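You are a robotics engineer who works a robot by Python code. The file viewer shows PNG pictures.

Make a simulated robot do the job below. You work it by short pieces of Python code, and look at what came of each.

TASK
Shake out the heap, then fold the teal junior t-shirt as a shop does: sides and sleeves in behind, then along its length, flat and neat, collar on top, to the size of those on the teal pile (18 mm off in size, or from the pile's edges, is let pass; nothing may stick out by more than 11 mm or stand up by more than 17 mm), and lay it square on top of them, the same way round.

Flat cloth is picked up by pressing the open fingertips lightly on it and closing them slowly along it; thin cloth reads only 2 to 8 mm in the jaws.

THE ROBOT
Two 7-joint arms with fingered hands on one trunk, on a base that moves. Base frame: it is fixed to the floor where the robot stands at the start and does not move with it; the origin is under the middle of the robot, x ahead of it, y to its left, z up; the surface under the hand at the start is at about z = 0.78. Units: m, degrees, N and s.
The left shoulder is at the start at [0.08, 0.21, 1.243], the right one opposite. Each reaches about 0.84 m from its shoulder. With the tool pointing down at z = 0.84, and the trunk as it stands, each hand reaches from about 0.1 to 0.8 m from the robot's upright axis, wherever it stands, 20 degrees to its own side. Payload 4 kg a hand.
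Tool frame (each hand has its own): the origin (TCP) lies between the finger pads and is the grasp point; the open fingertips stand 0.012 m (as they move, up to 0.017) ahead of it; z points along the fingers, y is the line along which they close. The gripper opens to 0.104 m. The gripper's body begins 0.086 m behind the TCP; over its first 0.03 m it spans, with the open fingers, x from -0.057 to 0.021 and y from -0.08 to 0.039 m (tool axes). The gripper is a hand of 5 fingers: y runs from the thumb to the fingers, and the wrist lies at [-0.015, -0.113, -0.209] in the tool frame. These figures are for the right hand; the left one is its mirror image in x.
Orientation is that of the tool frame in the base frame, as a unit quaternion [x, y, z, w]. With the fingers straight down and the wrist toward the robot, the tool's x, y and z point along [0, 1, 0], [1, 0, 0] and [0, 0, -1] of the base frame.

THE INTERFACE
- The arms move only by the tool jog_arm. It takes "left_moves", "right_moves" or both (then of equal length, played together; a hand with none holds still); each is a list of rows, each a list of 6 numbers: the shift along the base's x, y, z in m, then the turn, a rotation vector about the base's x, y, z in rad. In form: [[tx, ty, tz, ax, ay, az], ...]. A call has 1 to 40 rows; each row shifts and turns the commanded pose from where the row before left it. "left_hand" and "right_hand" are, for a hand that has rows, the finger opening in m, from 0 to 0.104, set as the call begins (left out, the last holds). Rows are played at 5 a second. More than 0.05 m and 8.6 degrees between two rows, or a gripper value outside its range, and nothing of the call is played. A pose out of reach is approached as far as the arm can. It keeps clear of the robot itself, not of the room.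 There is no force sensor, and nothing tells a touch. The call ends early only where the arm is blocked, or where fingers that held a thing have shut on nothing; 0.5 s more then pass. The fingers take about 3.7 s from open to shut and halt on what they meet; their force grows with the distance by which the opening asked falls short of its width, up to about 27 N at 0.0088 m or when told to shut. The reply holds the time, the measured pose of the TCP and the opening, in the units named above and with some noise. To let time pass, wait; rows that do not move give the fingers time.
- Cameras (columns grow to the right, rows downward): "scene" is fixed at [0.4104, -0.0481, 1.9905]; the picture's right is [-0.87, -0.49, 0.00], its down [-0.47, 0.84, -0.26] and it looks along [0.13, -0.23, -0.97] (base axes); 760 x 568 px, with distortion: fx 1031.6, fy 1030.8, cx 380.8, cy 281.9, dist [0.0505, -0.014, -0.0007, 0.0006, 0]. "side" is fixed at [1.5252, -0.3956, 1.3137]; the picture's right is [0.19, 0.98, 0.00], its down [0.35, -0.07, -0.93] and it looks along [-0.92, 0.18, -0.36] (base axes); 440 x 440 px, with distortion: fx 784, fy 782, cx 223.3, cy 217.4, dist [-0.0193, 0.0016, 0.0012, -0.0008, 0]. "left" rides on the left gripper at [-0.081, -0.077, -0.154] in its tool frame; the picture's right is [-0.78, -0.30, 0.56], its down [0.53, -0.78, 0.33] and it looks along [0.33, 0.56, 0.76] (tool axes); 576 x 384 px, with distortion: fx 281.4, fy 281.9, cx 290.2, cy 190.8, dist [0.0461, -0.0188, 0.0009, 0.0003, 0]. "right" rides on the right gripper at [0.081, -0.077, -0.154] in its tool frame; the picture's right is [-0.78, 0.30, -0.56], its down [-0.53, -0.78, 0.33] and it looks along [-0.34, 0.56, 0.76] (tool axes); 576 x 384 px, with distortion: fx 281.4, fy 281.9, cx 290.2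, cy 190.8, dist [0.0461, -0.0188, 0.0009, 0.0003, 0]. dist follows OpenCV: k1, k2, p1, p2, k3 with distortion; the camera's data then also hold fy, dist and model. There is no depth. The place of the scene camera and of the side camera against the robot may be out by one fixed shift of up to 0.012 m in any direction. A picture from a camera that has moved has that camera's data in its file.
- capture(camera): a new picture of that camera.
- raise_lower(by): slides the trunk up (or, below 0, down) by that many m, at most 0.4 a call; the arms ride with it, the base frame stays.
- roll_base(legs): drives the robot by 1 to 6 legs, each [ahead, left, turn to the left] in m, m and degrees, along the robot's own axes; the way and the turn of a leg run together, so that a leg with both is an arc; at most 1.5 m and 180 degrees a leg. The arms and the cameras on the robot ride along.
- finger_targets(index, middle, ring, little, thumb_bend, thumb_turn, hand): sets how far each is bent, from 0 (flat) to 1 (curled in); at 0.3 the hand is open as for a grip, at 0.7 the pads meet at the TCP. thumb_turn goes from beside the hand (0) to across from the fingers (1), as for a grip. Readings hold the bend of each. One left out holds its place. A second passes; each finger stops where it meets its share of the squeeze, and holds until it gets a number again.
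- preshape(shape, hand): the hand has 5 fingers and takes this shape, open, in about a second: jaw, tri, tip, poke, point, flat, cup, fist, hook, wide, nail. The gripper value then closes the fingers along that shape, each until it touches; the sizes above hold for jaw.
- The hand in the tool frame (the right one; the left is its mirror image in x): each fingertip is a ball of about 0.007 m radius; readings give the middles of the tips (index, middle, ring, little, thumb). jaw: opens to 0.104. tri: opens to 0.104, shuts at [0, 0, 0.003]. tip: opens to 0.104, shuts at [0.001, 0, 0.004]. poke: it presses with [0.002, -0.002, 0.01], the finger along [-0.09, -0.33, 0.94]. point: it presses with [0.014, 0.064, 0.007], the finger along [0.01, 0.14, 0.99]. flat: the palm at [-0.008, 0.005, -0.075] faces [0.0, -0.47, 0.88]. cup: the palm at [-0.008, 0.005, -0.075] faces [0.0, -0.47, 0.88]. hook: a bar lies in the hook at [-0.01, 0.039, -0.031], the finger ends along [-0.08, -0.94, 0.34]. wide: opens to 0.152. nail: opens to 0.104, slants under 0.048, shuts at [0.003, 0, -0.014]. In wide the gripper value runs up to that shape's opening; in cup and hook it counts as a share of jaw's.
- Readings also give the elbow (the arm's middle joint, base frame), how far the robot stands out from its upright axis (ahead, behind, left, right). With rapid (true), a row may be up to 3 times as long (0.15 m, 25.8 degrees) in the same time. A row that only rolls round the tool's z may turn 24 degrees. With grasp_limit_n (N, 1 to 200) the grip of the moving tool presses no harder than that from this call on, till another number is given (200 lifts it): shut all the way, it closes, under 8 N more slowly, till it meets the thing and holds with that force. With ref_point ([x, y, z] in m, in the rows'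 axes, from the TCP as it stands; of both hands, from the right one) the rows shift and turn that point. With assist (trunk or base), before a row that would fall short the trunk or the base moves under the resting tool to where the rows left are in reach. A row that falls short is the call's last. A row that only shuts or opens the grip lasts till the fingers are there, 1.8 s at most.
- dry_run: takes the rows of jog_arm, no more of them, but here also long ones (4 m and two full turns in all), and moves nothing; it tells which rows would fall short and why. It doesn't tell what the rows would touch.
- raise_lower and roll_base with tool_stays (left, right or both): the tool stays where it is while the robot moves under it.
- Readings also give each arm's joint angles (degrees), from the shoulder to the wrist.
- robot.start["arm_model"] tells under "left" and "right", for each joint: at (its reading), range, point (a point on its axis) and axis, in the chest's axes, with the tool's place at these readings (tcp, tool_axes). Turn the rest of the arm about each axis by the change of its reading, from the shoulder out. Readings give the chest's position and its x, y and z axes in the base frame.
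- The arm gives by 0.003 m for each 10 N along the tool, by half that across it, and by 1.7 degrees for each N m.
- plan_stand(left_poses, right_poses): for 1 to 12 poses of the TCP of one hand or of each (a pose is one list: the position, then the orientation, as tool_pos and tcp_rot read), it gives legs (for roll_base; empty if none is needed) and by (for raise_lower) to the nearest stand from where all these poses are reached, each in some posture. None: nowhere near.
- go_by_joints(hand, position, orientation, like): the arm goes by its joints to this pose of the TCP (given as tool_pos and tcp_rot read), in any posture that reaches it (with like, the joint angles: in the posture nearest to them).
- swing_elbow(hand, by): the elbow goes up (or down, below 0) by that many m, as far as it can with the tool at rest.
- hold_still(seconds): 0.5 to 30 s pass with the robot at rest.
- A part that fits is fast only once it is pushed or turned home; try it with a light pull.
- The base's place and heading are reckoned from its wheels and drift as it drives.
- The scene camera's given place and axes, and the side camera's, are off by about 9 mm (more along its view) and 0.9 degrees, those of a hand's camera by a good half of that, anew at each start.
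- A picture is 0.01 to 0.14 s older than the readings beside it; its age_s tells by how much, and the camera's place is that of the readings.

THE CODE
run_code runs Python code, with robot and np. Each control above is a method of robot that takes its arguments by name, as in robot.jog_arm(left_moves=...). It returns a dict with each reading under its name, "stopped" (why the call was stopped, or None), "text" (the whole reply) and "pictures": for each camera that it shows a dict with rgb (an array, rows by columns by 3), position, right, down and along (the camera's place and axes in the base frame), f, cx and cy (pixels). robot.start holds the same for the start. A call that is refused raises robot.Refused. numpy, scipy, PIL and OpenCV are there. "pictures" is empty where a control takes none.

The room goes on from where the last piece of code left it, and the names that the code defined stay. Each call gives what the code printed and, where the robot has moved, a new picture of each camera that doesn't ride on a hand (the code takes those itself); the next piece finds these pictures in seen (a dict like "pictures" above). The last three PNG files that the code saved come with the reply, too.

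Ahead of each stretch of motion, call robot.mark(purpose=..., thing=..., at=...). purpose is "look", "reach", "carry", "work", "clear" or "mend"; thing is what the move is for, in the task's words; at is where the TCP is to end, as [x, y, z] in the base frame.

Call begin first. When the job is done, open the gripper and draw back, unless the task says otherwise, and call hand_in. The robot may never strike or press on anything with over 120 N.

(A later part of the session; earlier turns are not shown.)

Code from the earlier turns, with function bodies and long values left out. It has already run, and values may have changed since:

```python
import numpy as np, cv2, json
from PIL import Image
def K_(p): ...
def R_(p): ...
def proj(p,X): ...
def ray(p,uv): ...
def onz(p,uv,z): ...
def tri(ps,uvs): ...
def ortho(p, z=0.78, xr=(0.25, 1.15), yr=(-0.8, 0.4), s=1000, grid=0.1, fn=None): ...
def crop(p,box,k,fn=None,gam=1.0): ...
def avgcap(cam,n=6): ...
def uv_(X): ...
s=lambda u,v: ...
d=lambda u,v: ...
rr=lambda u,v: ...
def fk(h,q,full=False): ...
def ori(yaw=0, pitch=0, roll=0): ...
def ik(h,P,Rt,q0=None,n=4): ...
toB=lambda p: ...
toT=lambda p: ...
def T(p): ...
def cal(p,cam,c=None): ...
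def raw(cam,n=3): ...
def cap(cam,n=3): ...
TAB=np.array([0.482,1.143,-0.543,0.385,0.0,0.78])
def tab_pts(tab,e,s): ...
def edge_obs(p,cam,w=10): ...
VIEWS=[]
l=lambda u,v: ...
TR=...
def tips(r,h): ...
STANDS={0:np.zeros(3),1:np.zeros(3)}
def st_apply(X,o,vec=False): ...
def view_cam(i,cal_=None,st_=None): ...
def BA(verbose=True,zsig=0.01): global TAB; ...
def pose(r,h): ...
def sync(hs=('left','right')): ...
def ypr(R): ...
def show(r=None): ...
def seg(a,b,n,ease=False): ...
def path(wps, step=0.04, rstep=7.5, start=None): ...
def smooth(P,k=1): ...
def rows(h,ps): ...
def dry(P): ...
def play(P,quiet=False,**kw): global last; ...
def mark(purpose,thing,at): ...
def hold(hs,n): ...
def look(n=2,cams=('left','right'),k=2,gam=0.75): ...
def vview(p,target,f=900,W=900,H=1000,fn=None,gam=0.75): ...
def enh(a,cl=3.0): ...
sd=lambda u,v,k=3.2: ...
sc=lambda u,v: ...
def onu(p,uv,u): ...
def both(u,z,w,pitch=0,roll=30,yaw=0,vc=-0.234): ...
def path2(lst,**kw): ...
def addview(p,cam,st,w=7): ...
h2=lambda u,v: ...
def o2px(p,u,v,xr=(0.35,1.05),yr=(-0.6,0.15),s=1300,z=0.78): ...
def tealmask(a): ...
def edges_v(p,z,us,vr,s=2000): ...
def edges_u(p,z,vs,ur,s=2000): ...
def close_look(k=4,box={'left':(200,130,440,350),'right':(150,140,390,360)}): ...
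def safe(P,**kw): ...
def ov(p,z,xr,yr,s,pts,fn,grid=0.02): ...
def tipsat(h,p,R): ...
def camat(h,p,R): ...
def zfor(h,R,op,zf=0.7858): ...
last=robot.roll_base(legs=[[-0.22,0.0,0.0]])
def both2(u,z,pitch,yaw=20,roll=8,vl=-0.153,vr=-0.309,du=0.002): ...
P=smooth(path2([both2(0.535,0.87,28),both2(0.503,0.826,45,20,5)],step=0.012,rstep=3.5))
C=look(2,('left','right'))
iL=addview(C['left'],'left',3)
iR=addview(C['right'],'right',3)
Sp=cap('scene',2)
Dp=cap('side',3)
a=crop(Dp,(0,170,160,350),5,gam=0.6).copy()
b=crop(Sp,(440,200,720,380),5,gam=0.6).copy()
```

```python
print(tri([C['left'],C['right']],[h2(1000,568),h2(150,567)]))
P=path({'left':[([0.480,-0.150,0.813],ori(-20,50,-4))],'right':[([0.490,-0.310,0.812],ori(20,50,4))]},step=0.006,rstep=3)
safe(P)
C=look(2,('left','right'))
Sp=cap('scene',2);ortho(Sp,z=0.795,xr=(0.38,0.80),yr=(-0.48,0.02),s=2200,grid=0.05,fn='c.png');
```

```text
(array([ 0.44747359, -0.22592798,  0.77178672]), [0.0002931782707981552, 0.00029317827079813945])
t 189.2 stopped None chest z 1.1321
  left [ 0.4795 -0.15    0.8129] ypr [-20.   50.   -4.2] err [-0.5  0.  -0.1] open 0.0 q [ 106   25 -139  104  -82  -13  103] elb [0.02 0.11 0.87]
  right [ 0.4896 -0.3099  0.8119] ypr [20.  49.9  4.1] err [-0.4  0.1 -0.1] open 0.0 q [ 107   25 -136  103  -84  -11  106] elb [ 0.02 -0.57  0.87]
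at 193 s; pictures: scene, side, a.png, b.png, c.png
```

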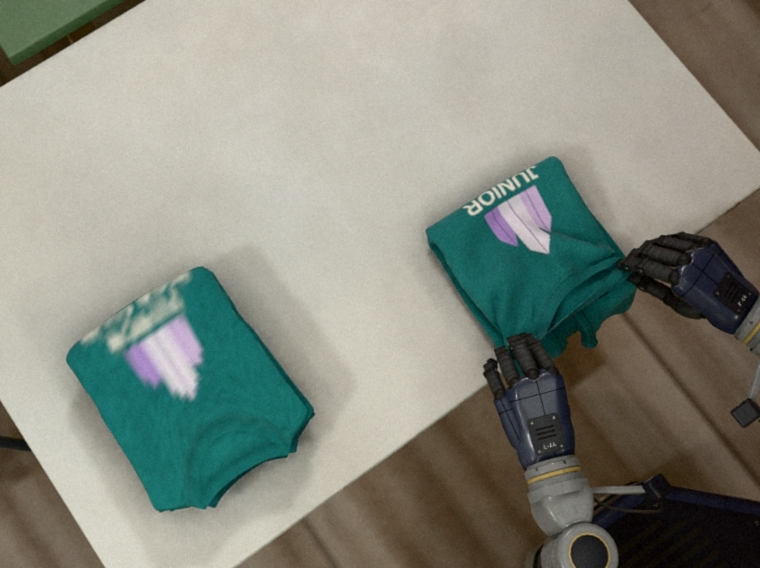

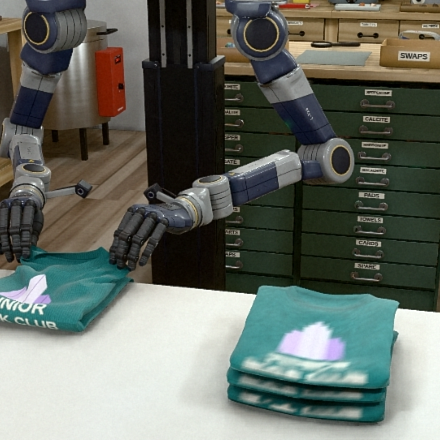

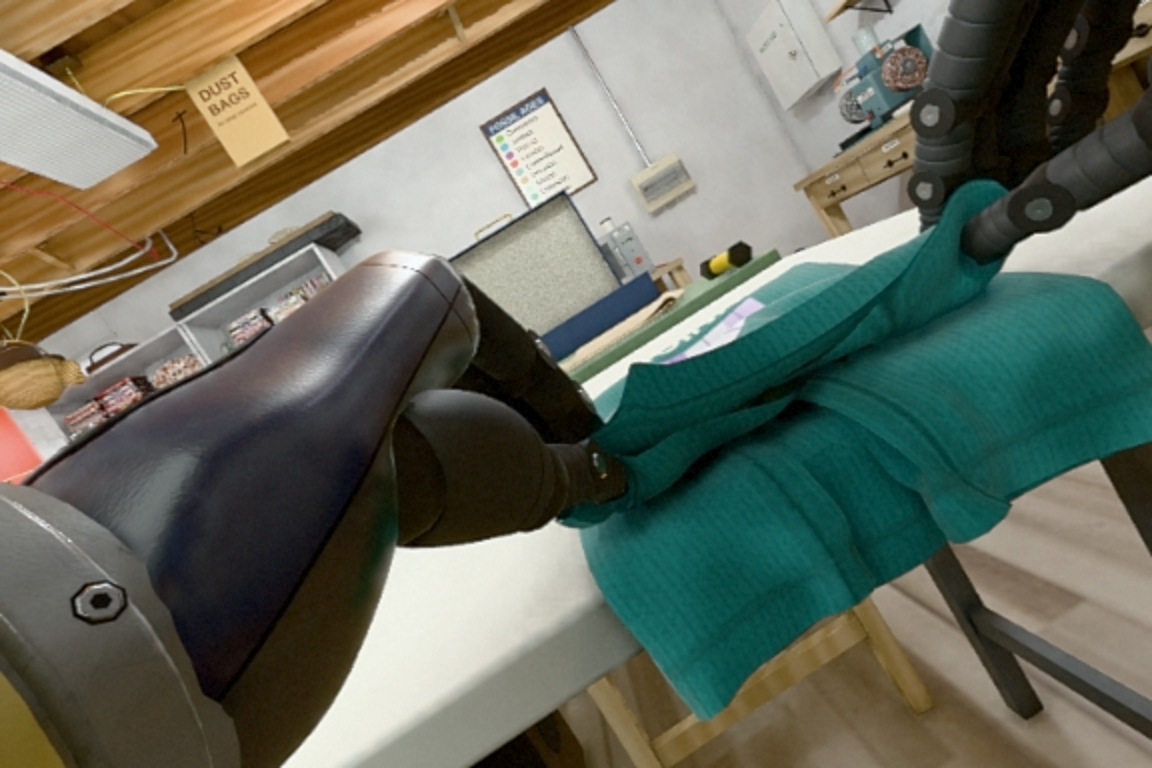

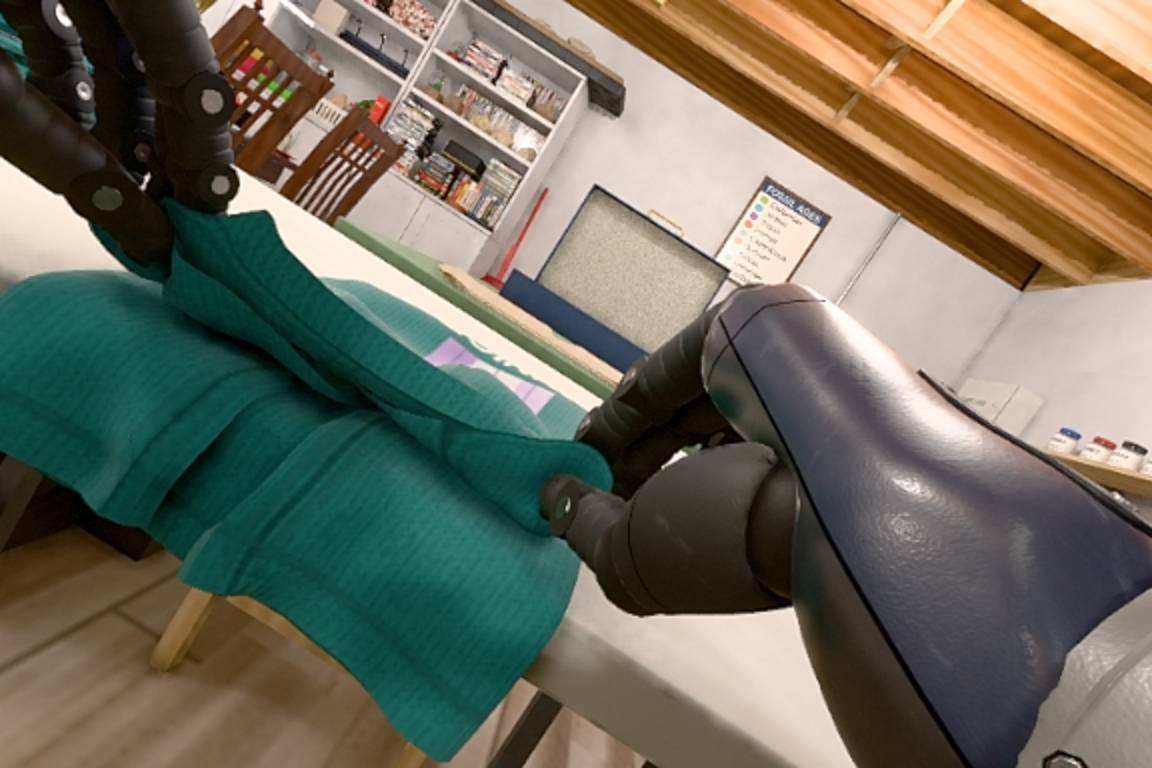

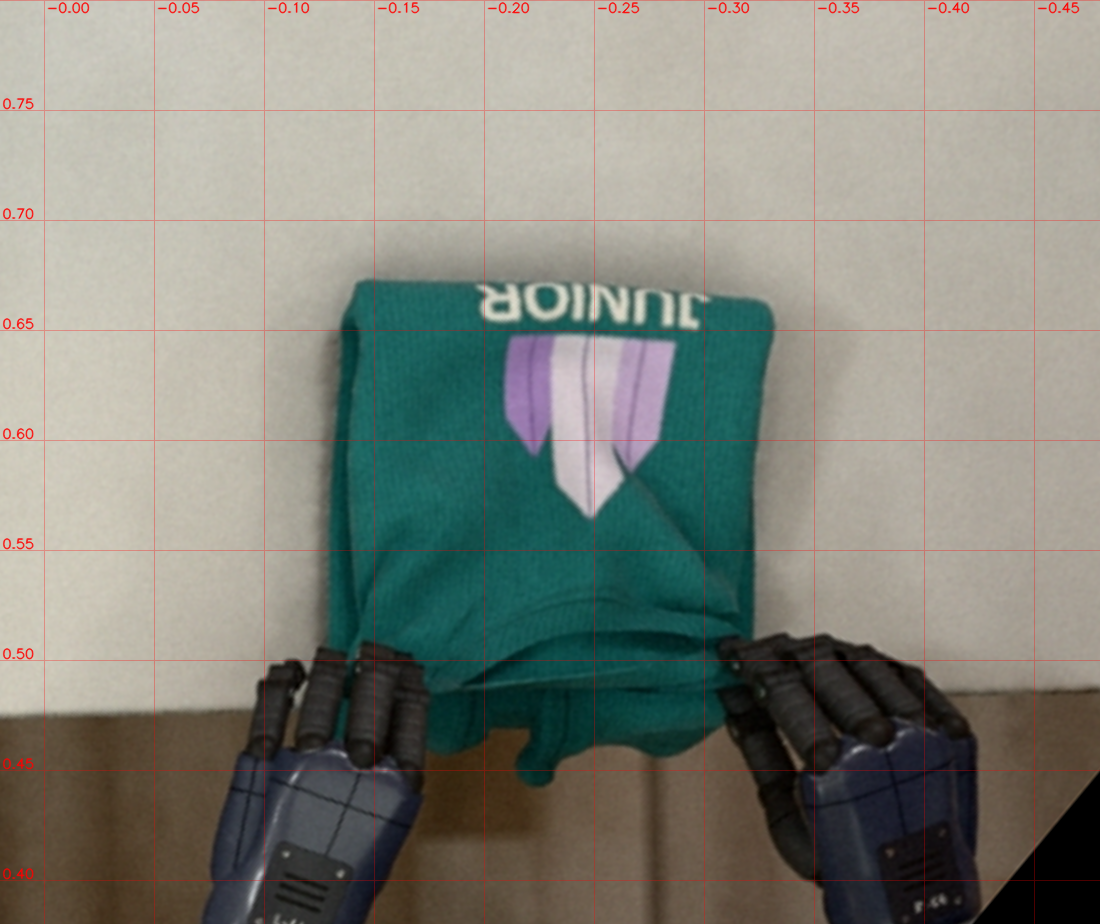

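```python
def onv(p,uv,v_):
    d_=ray(p,uv);t=(v_-p['position'][1])/d_[:,1];return p['position']+d_*t[:,None]
print('left edge',onv(C['left'],[h2(580,540),h2(600,590),h2(650,655),h2(705,720)],-0.130).round(4))
print('right edge',onv(C['right'],[h2(579,565),h2(560,620),h2(505,700),h2(442,760)],-0.319).round(4))
print('seam bit',tri([C['left'],C['right']],[h2(955,543),h2(181,576)]),tri([C['left'],C['right']],[h2(1008,506),h2(232,596)]))
print('left flap',tri([C['left'],C['right']],[h2(850,607),h2(95,510)]))
print('neck pt',tri([C['left'],C['right']],[h2(632,364),h2(268,212)]),'r corner',tri([C['left'],C['right']],[h2(995,181),h2(605,462)]))
Dp=cap('side',4)
crop(Dp,(0,220,160,350),7,'a.png',0.7);crop(Sp,(410,140,660,370),4.5,'b.png',0.6);
```

```text
left edge [[ 0.509  -0.13    0.7891]
 [ 0.4841 -0.13    0.779 ]
 [ 0.5017 -0.13    0.74  ]
 [ 0.5383 -0.13    0.6798]]
right edge [[ 0.4669 -0.319   0.8043]
 [ 0.445  -0.319   0.7981]
 [ 0.4486 -0.319   0.7707]
 [ 0.4855 -0.319   0.7174]]
seam bit (array([ 0.45227371, -0.22865879,  0.74841518]), [9.276181881543022e-05, 9.276181881528462e-05]) (array([ 0.44810986, -0.24450815,  0.75349122]), [0.0007996398152603181, 0.0007996398152604442])
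left flap (array([ 0.45981407, -0.19462367,  0.74434191]), [0.0005969127186134587, 0.0005969127186134024])
neck pt (array([ 0.48427249, -0.17969908,  0.8391791 ]), [0.00043054834219201355, 0.000430548342191702]) r corner (array([ 0.47946581, -0.31055944,  0.82907386]), [0.002030389395606275, 0.002030389395606076])
at 195 s; pictures: a.png, b.png
```

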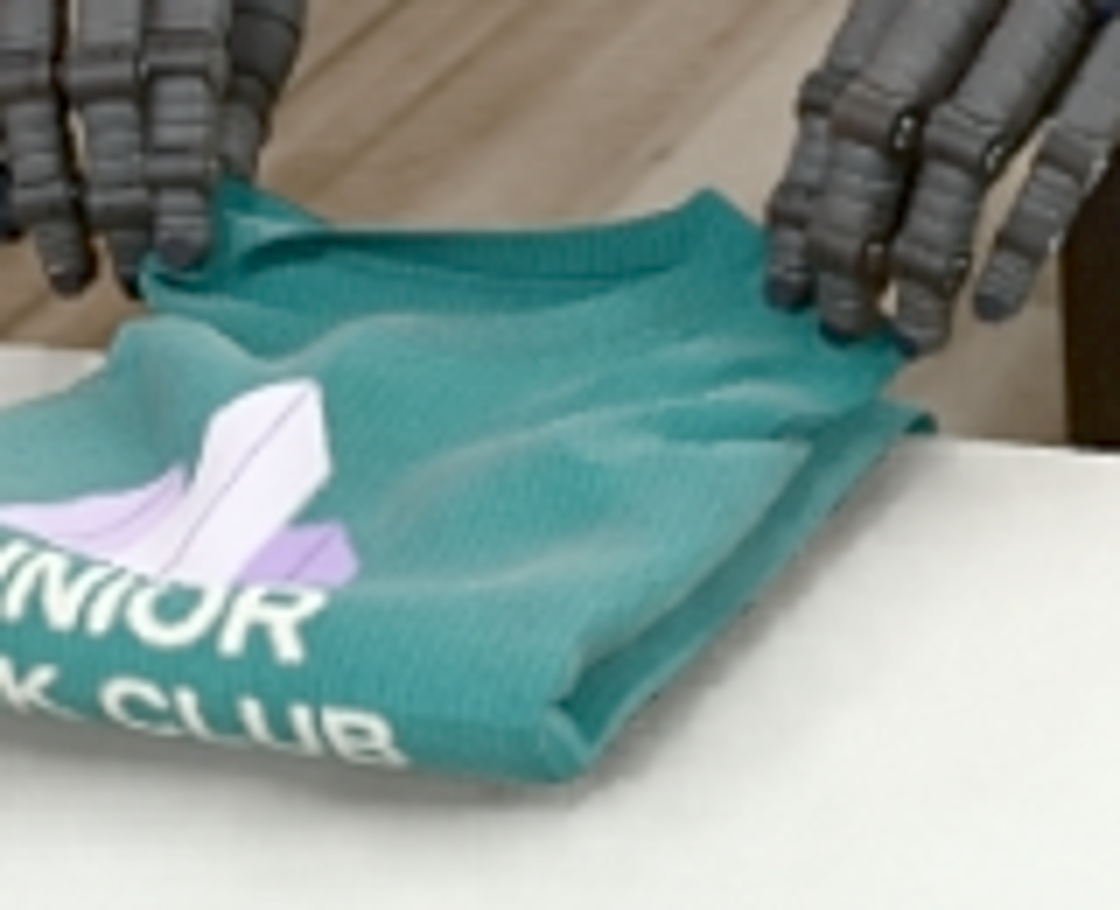

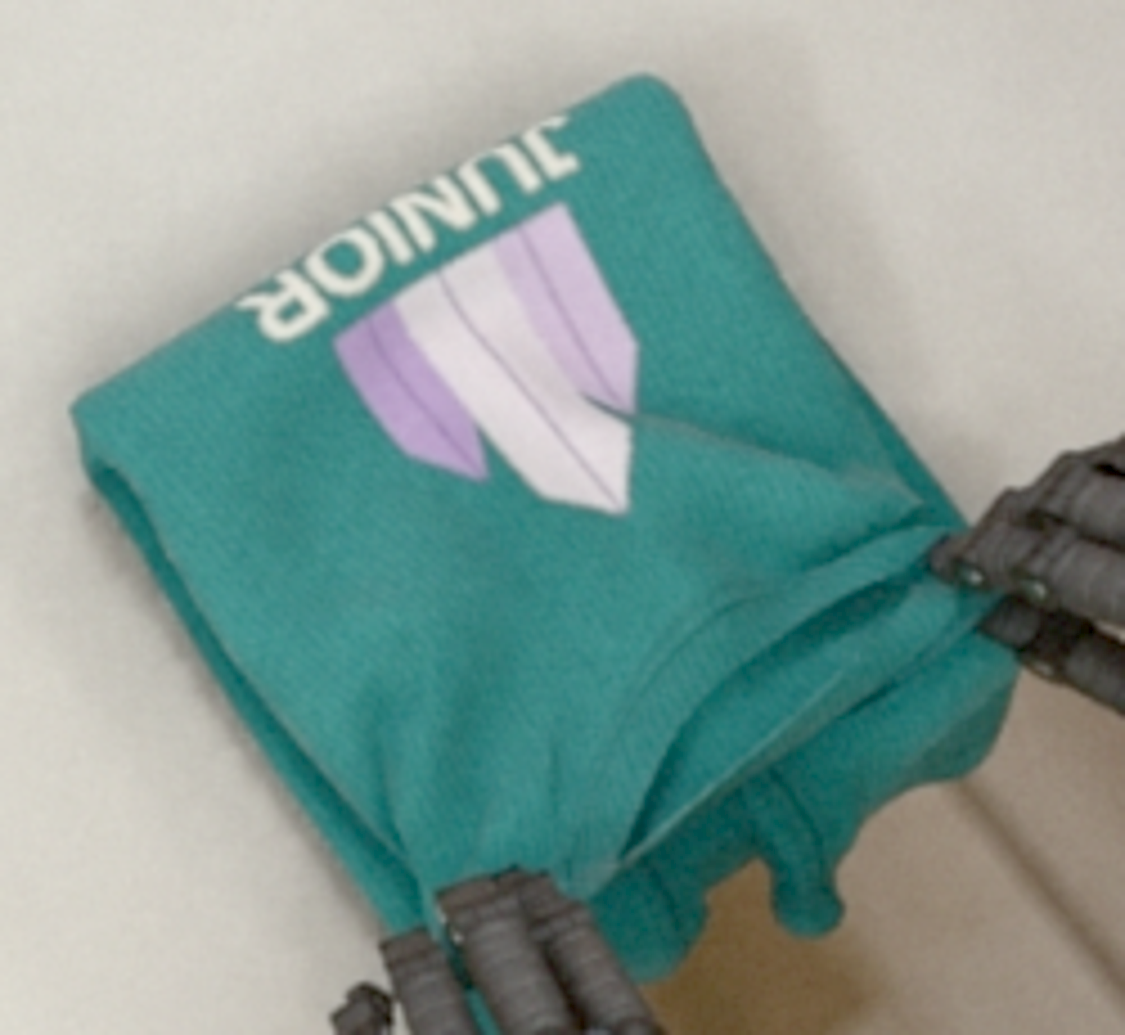

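```python
mark('mend','length fold of the teal t-shirt',[0.78,-0.309,0.972])
B=lambda u,z,p,du=0:both2(u,z,p,20,6,-0.150,-0.310,du)
P=smooth(path2([B(0.50,0.86,46,-0.008),B(0.535,0.915,42,-0.005),B(0.60,0.968,36,-0.003),B(0.68,0.985,32),B(0.78,0.972,28)],step=0.02,rstep=4))
safe(P)
C=look(1,('left','right'))
Sp=cap('scene',2);ortho(Sp,z=0.785,xr=(0.38,0.90),yr=(-0.52,0.06),s=1800,grid=0.05,fn='c.png');
```

```text
t 201.3 stopped None chest z 1.1321
  left [ 0.7802 -0.1503  0.9715] ypr [-20.1  28.1  -5.7] err [ 0.2 -0.3 -0.5] open 0.0 q [  18   91 -101   48   82  -18   24] elb [0.35 0.1  1.14]
  right [ 0.7805 -0.3089  0.9712] ypr [19.9 28.   5.9] err [ 0.5  1.1 -0.8] open 0.0 q [  20   97 -112   50   93  -13   24] elb [ 0.35 -0.55  1.17]
at 202 s; pictures: scene, side, a.png, b.png, c.png
```

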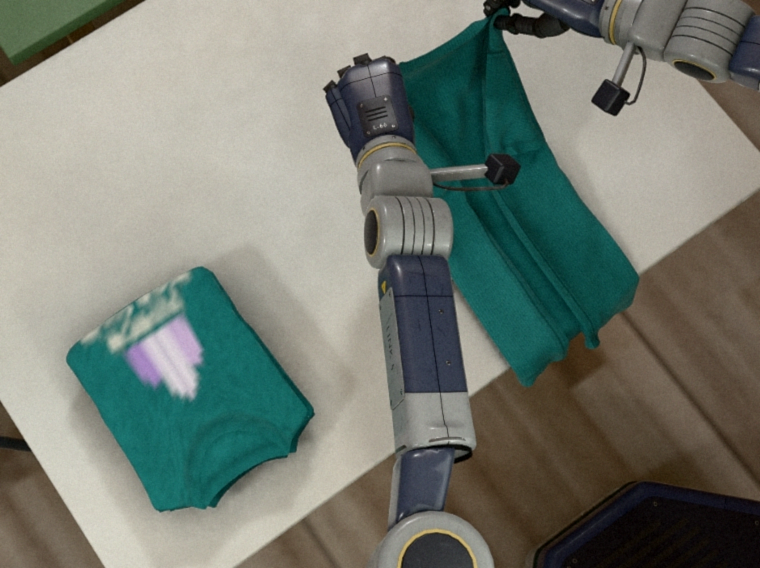

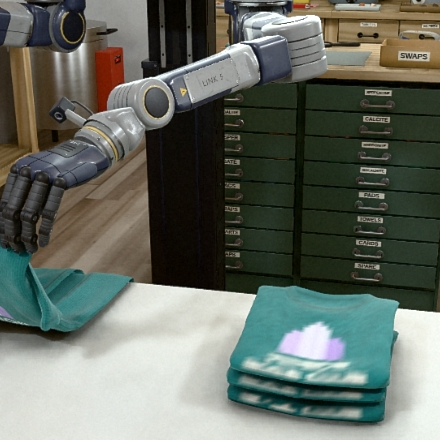

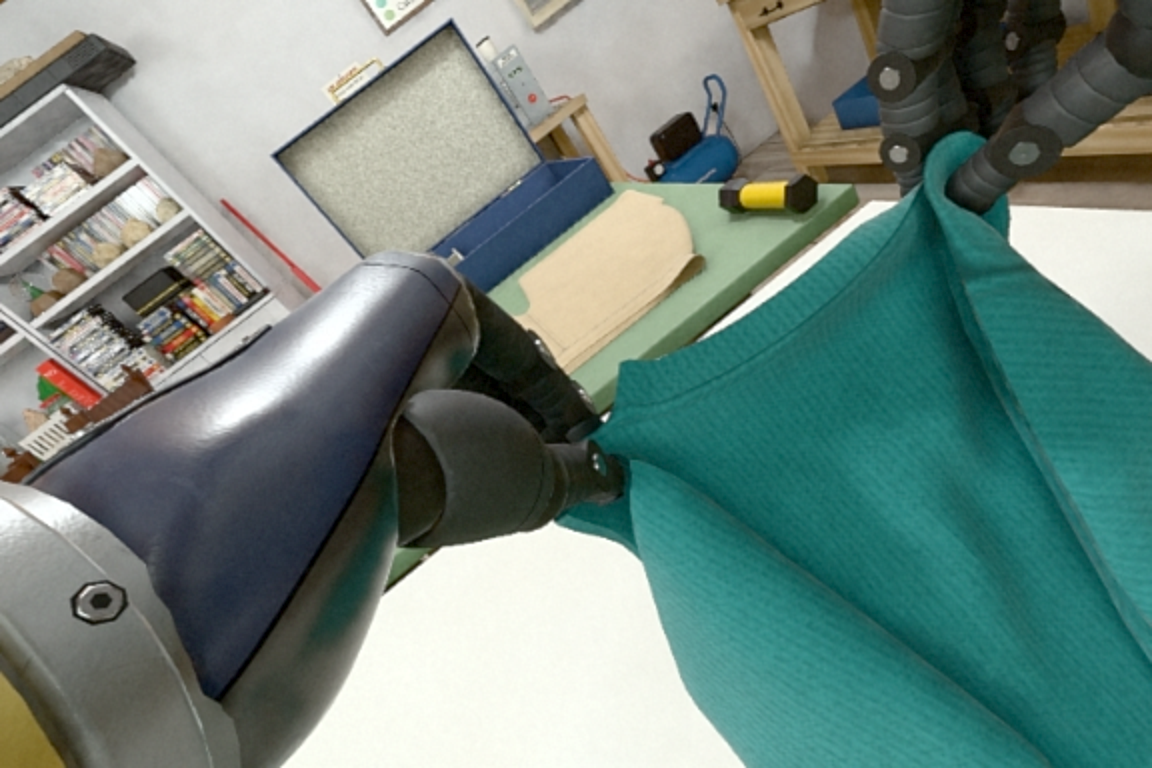

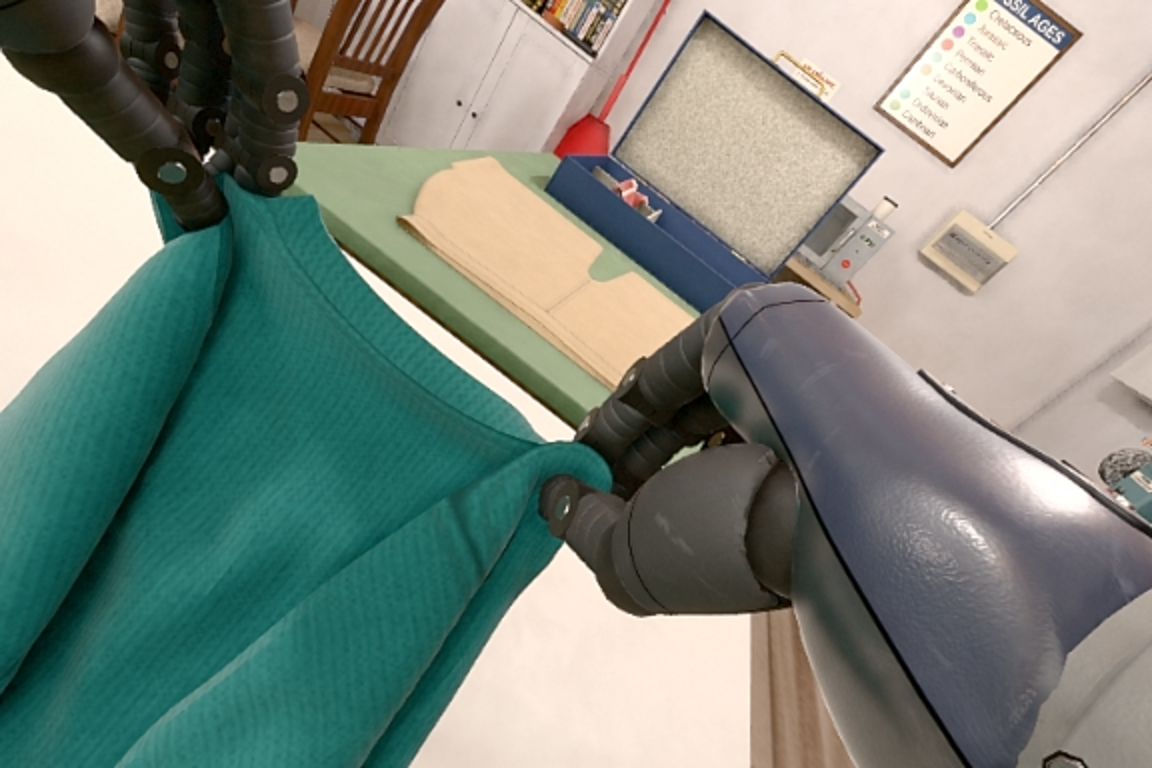

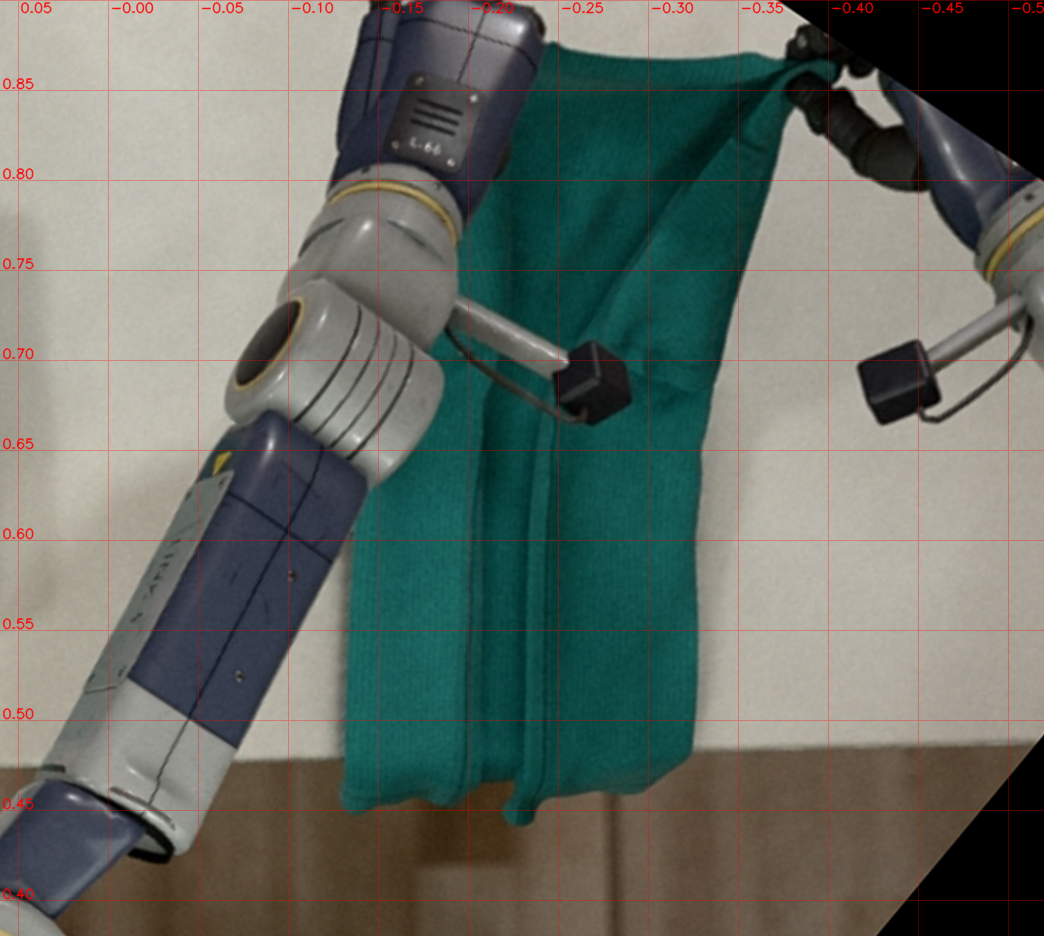

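```python
import inspect
show()
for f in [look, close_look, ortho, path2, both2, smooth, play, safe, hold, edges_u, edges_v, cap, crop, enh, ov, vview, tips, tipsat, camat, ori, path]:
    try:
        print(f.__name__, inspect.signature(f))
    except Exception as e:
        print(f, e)
r=look(3,['scene','side'])
print(type(r))
```

```text
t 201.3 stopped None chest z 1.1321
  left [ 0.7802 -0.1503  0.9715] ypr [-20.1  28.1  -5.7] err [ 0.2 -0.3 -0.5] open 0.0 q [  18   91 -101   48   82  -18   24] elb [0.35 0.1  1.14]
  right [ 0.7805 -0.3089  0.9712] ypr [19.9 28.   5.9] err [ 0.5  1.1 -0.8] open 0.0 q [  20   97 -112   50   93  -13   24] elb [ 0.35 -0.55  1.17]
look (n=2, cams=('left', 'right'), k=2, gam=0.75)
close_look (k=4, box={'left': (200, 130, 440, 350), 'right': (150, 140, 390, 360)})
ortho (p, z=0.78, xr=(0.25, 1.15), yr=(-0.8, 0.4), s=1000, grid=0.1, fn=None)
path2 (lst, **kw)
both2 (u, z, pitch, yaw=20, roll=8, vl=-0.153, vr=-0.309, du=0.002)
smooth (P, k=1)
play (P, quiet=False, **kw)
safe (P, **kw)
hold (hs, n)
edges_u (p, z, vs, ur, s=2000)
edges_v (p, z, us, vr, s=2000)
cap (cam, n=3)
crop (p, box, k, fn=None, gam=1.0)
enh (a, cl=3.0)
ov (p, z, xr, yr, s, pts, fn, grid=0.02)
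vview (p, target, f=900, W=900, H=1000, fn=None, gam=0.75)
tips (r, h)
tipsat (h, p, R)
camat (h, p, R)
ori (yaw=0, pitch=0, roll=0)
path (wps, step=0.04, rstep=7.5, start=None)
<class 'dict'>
at 202 s; pictures: a.png, b.png
```

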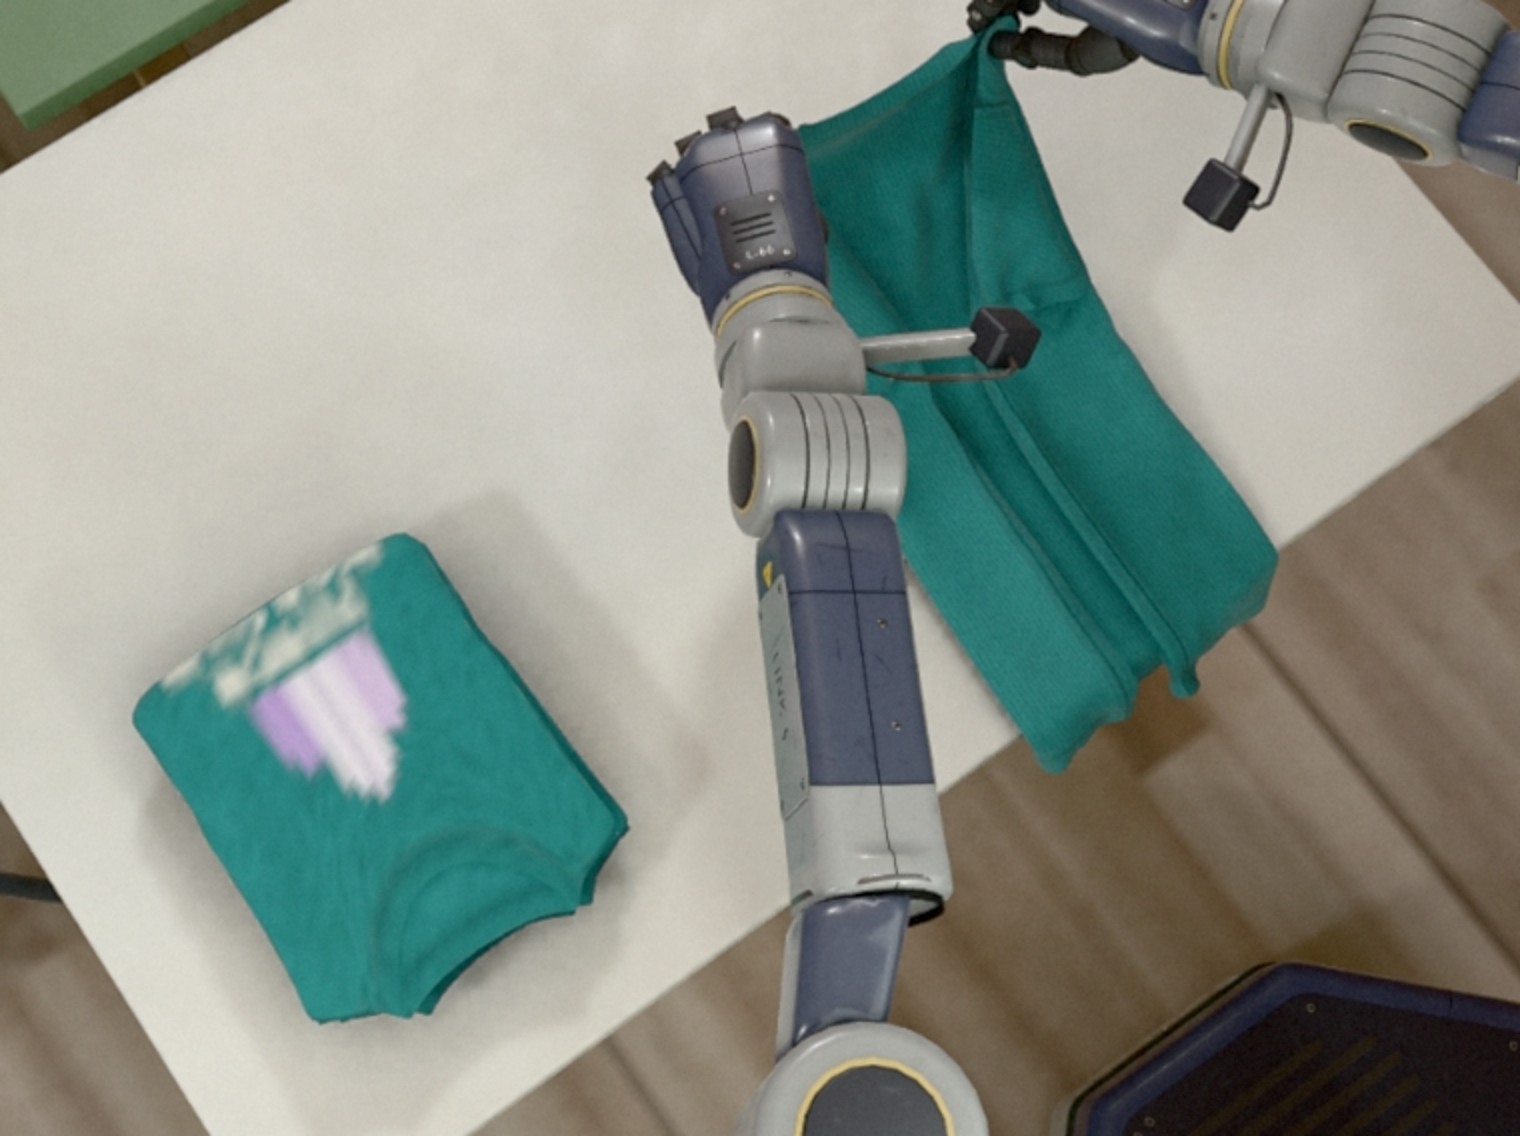

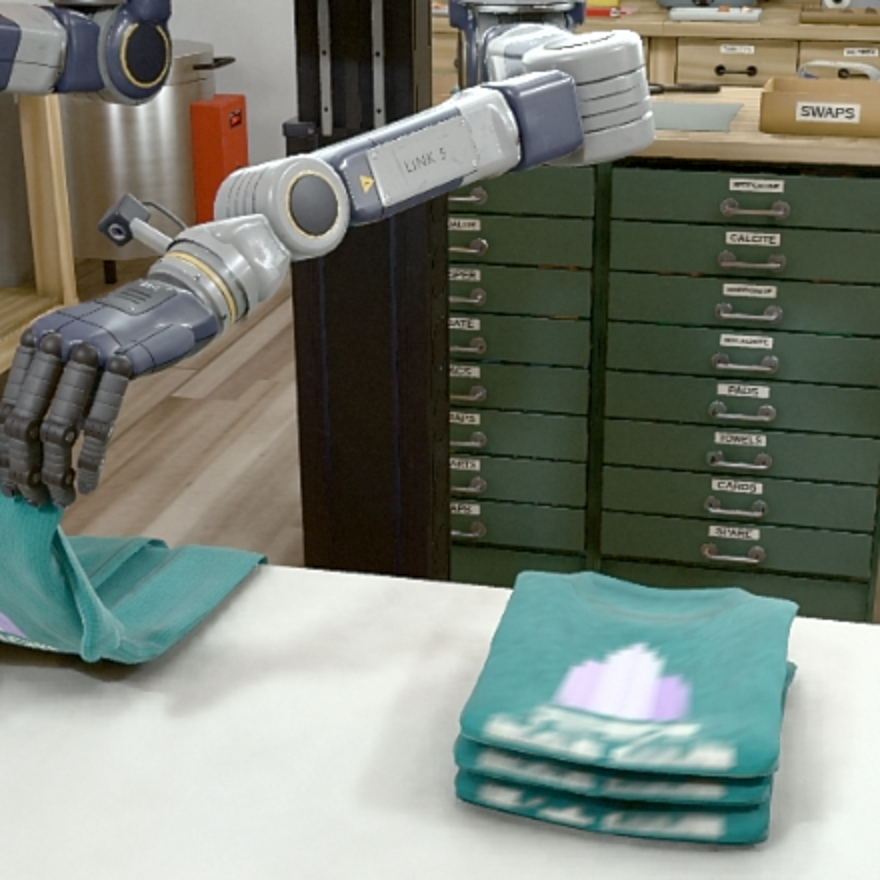

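```python
r2=look(3,['left','right'])
ortho(r['scene'],0.785,(0.40,0.90),(-0.45,0.0),2000,0.02,'c.png')
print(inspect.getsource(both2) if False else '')
```

```text
at 202 s; pictures: a.png, b.png, c.png
```

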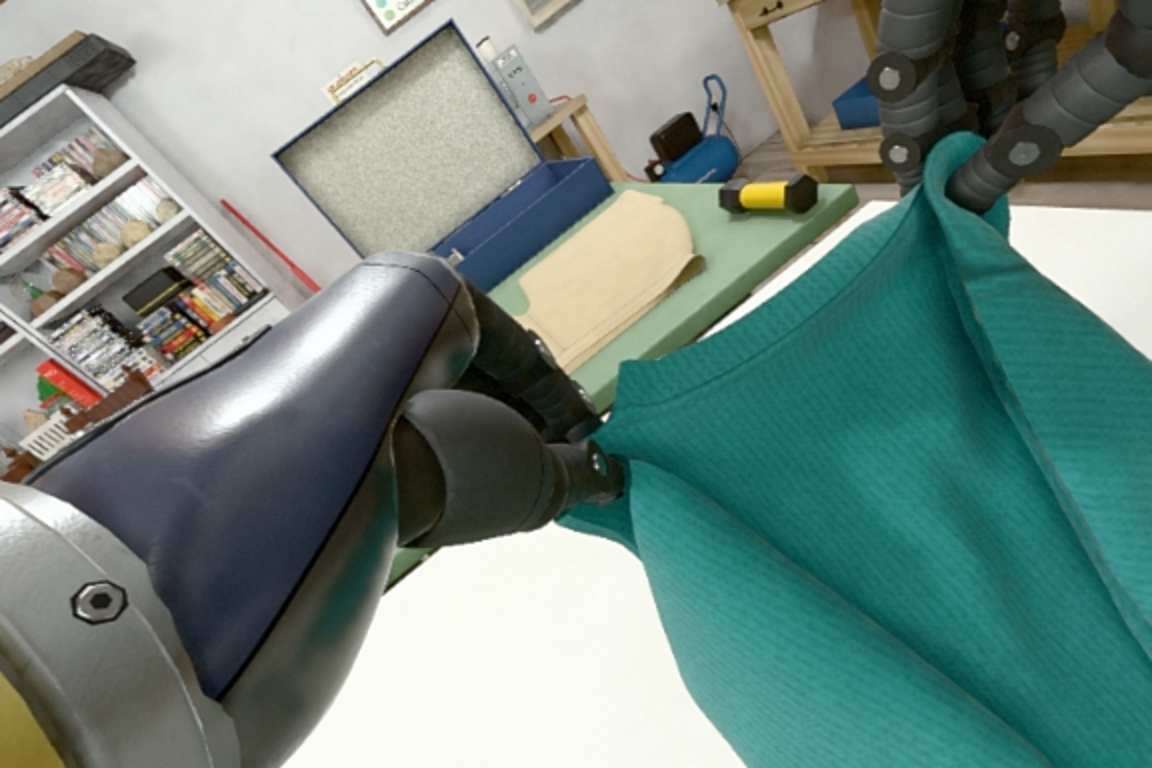

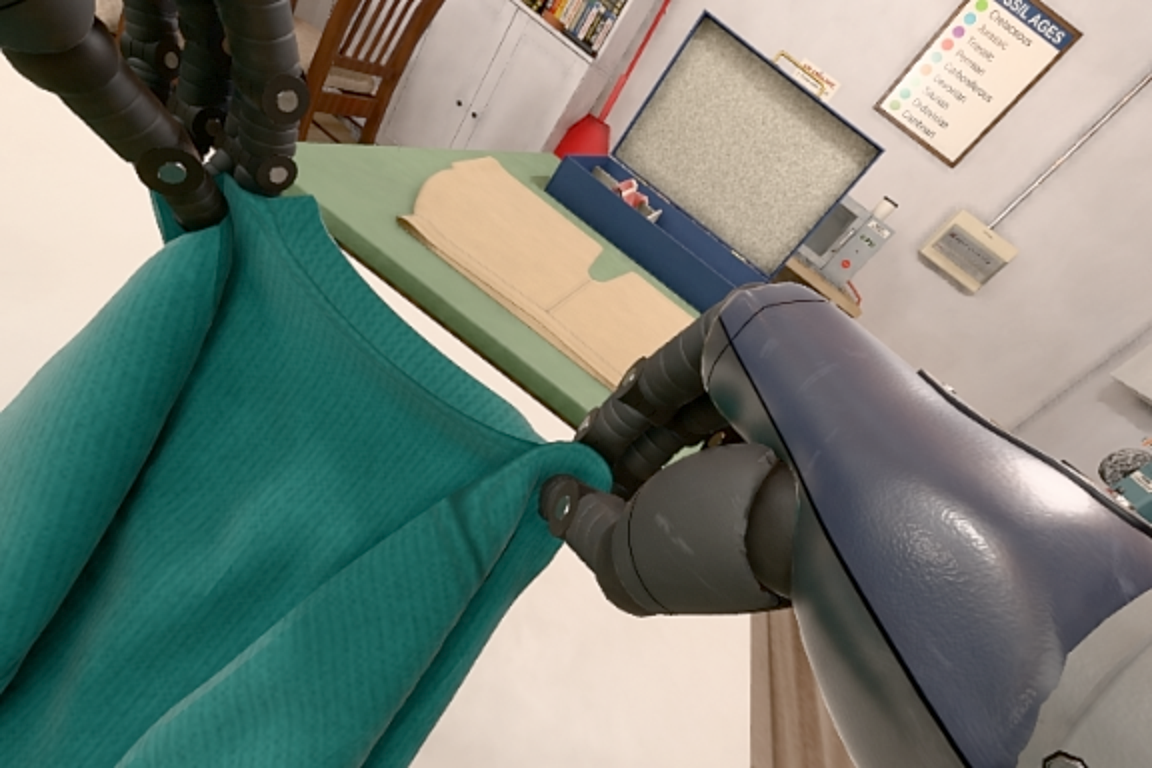

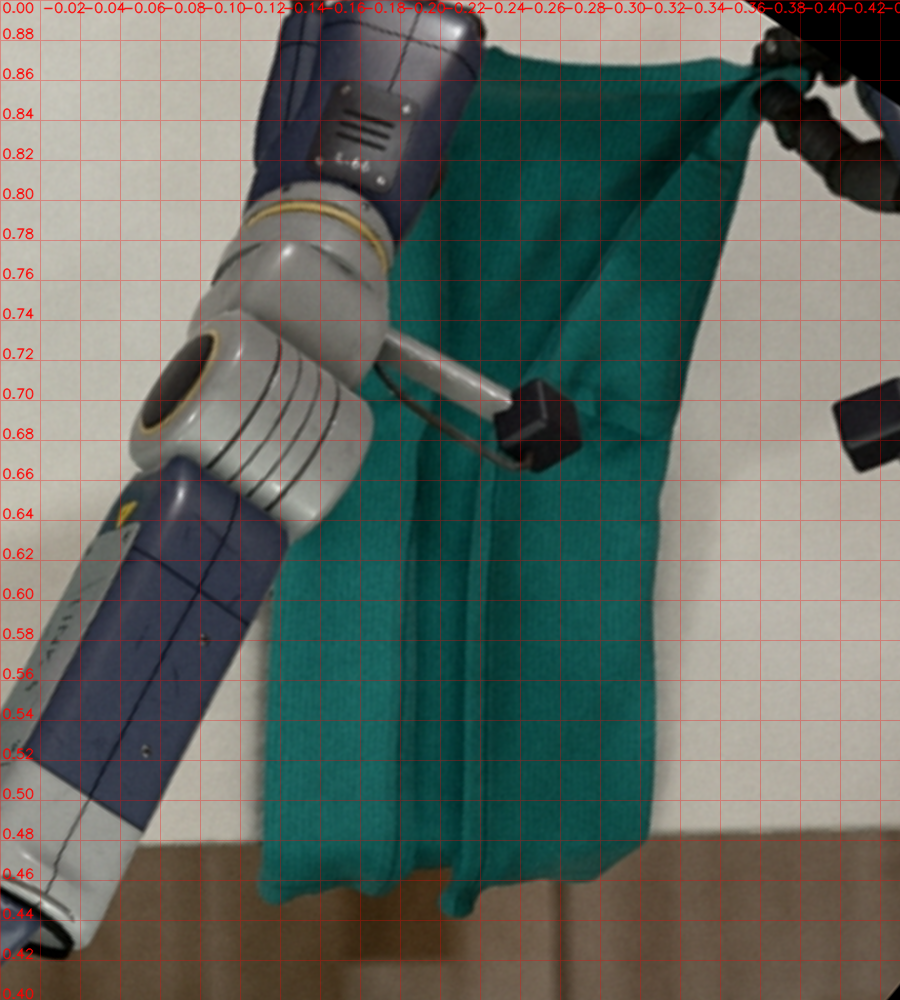

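```python
print([np.round(x[0],3) for x in B(0.6,0.9,30,0.005)])
sg=np.sign(B(0.6,0.9,30,0.005)[0][0][0]-0.6)
Bd=lambda u,z,p,d=0: B(u,z,p,-sg*d)   # d>0: left nearer
mark('work','teal t-shirt: fold along its length',[0.60,-0.15,0.99])
P=path2([Bd(0.785,0.978,28),Bd(0.755,0.992,29,0.001),Bd(0.71,1.002,30,0.002),Bd(0.655,1.005,32,0.004),Bd(0.60,0.99,35,0.005)],step=0.022)
safe(P)
r=look(3,['scene','side'])
ortho(r['scene'],0.795,(0.40,0.80),(-0.45,0.0),2000,0.02,'c.png')
```

```text
[array([ 0.602, -0.15 ,  0.9  ]), array([ 0.598, -0.31 ,  0.9  ])]
t 205.3 stopped None chest z 1.1315
  left [ 0.5975 -0.1503  0.9897] ypr [-20.2  34.9  -5.7] err [-0.  -0.3 -0.3] open 0.0 q [ 45  83 -92 104  21 -40  74] elb [0.26 0.21 1.1 ]
  right [ 0.6024 -0.3084  0.9896] ypr [20.1 35.   6.2] err [-0.1  1.6 -0.4] open 0.0 q [ 48  86 -95 104  20 -37  78] elb [ 0.26 -0.67  1.11]
at 207 s; pictures: scene, side, a.png, b.png, c.png
```

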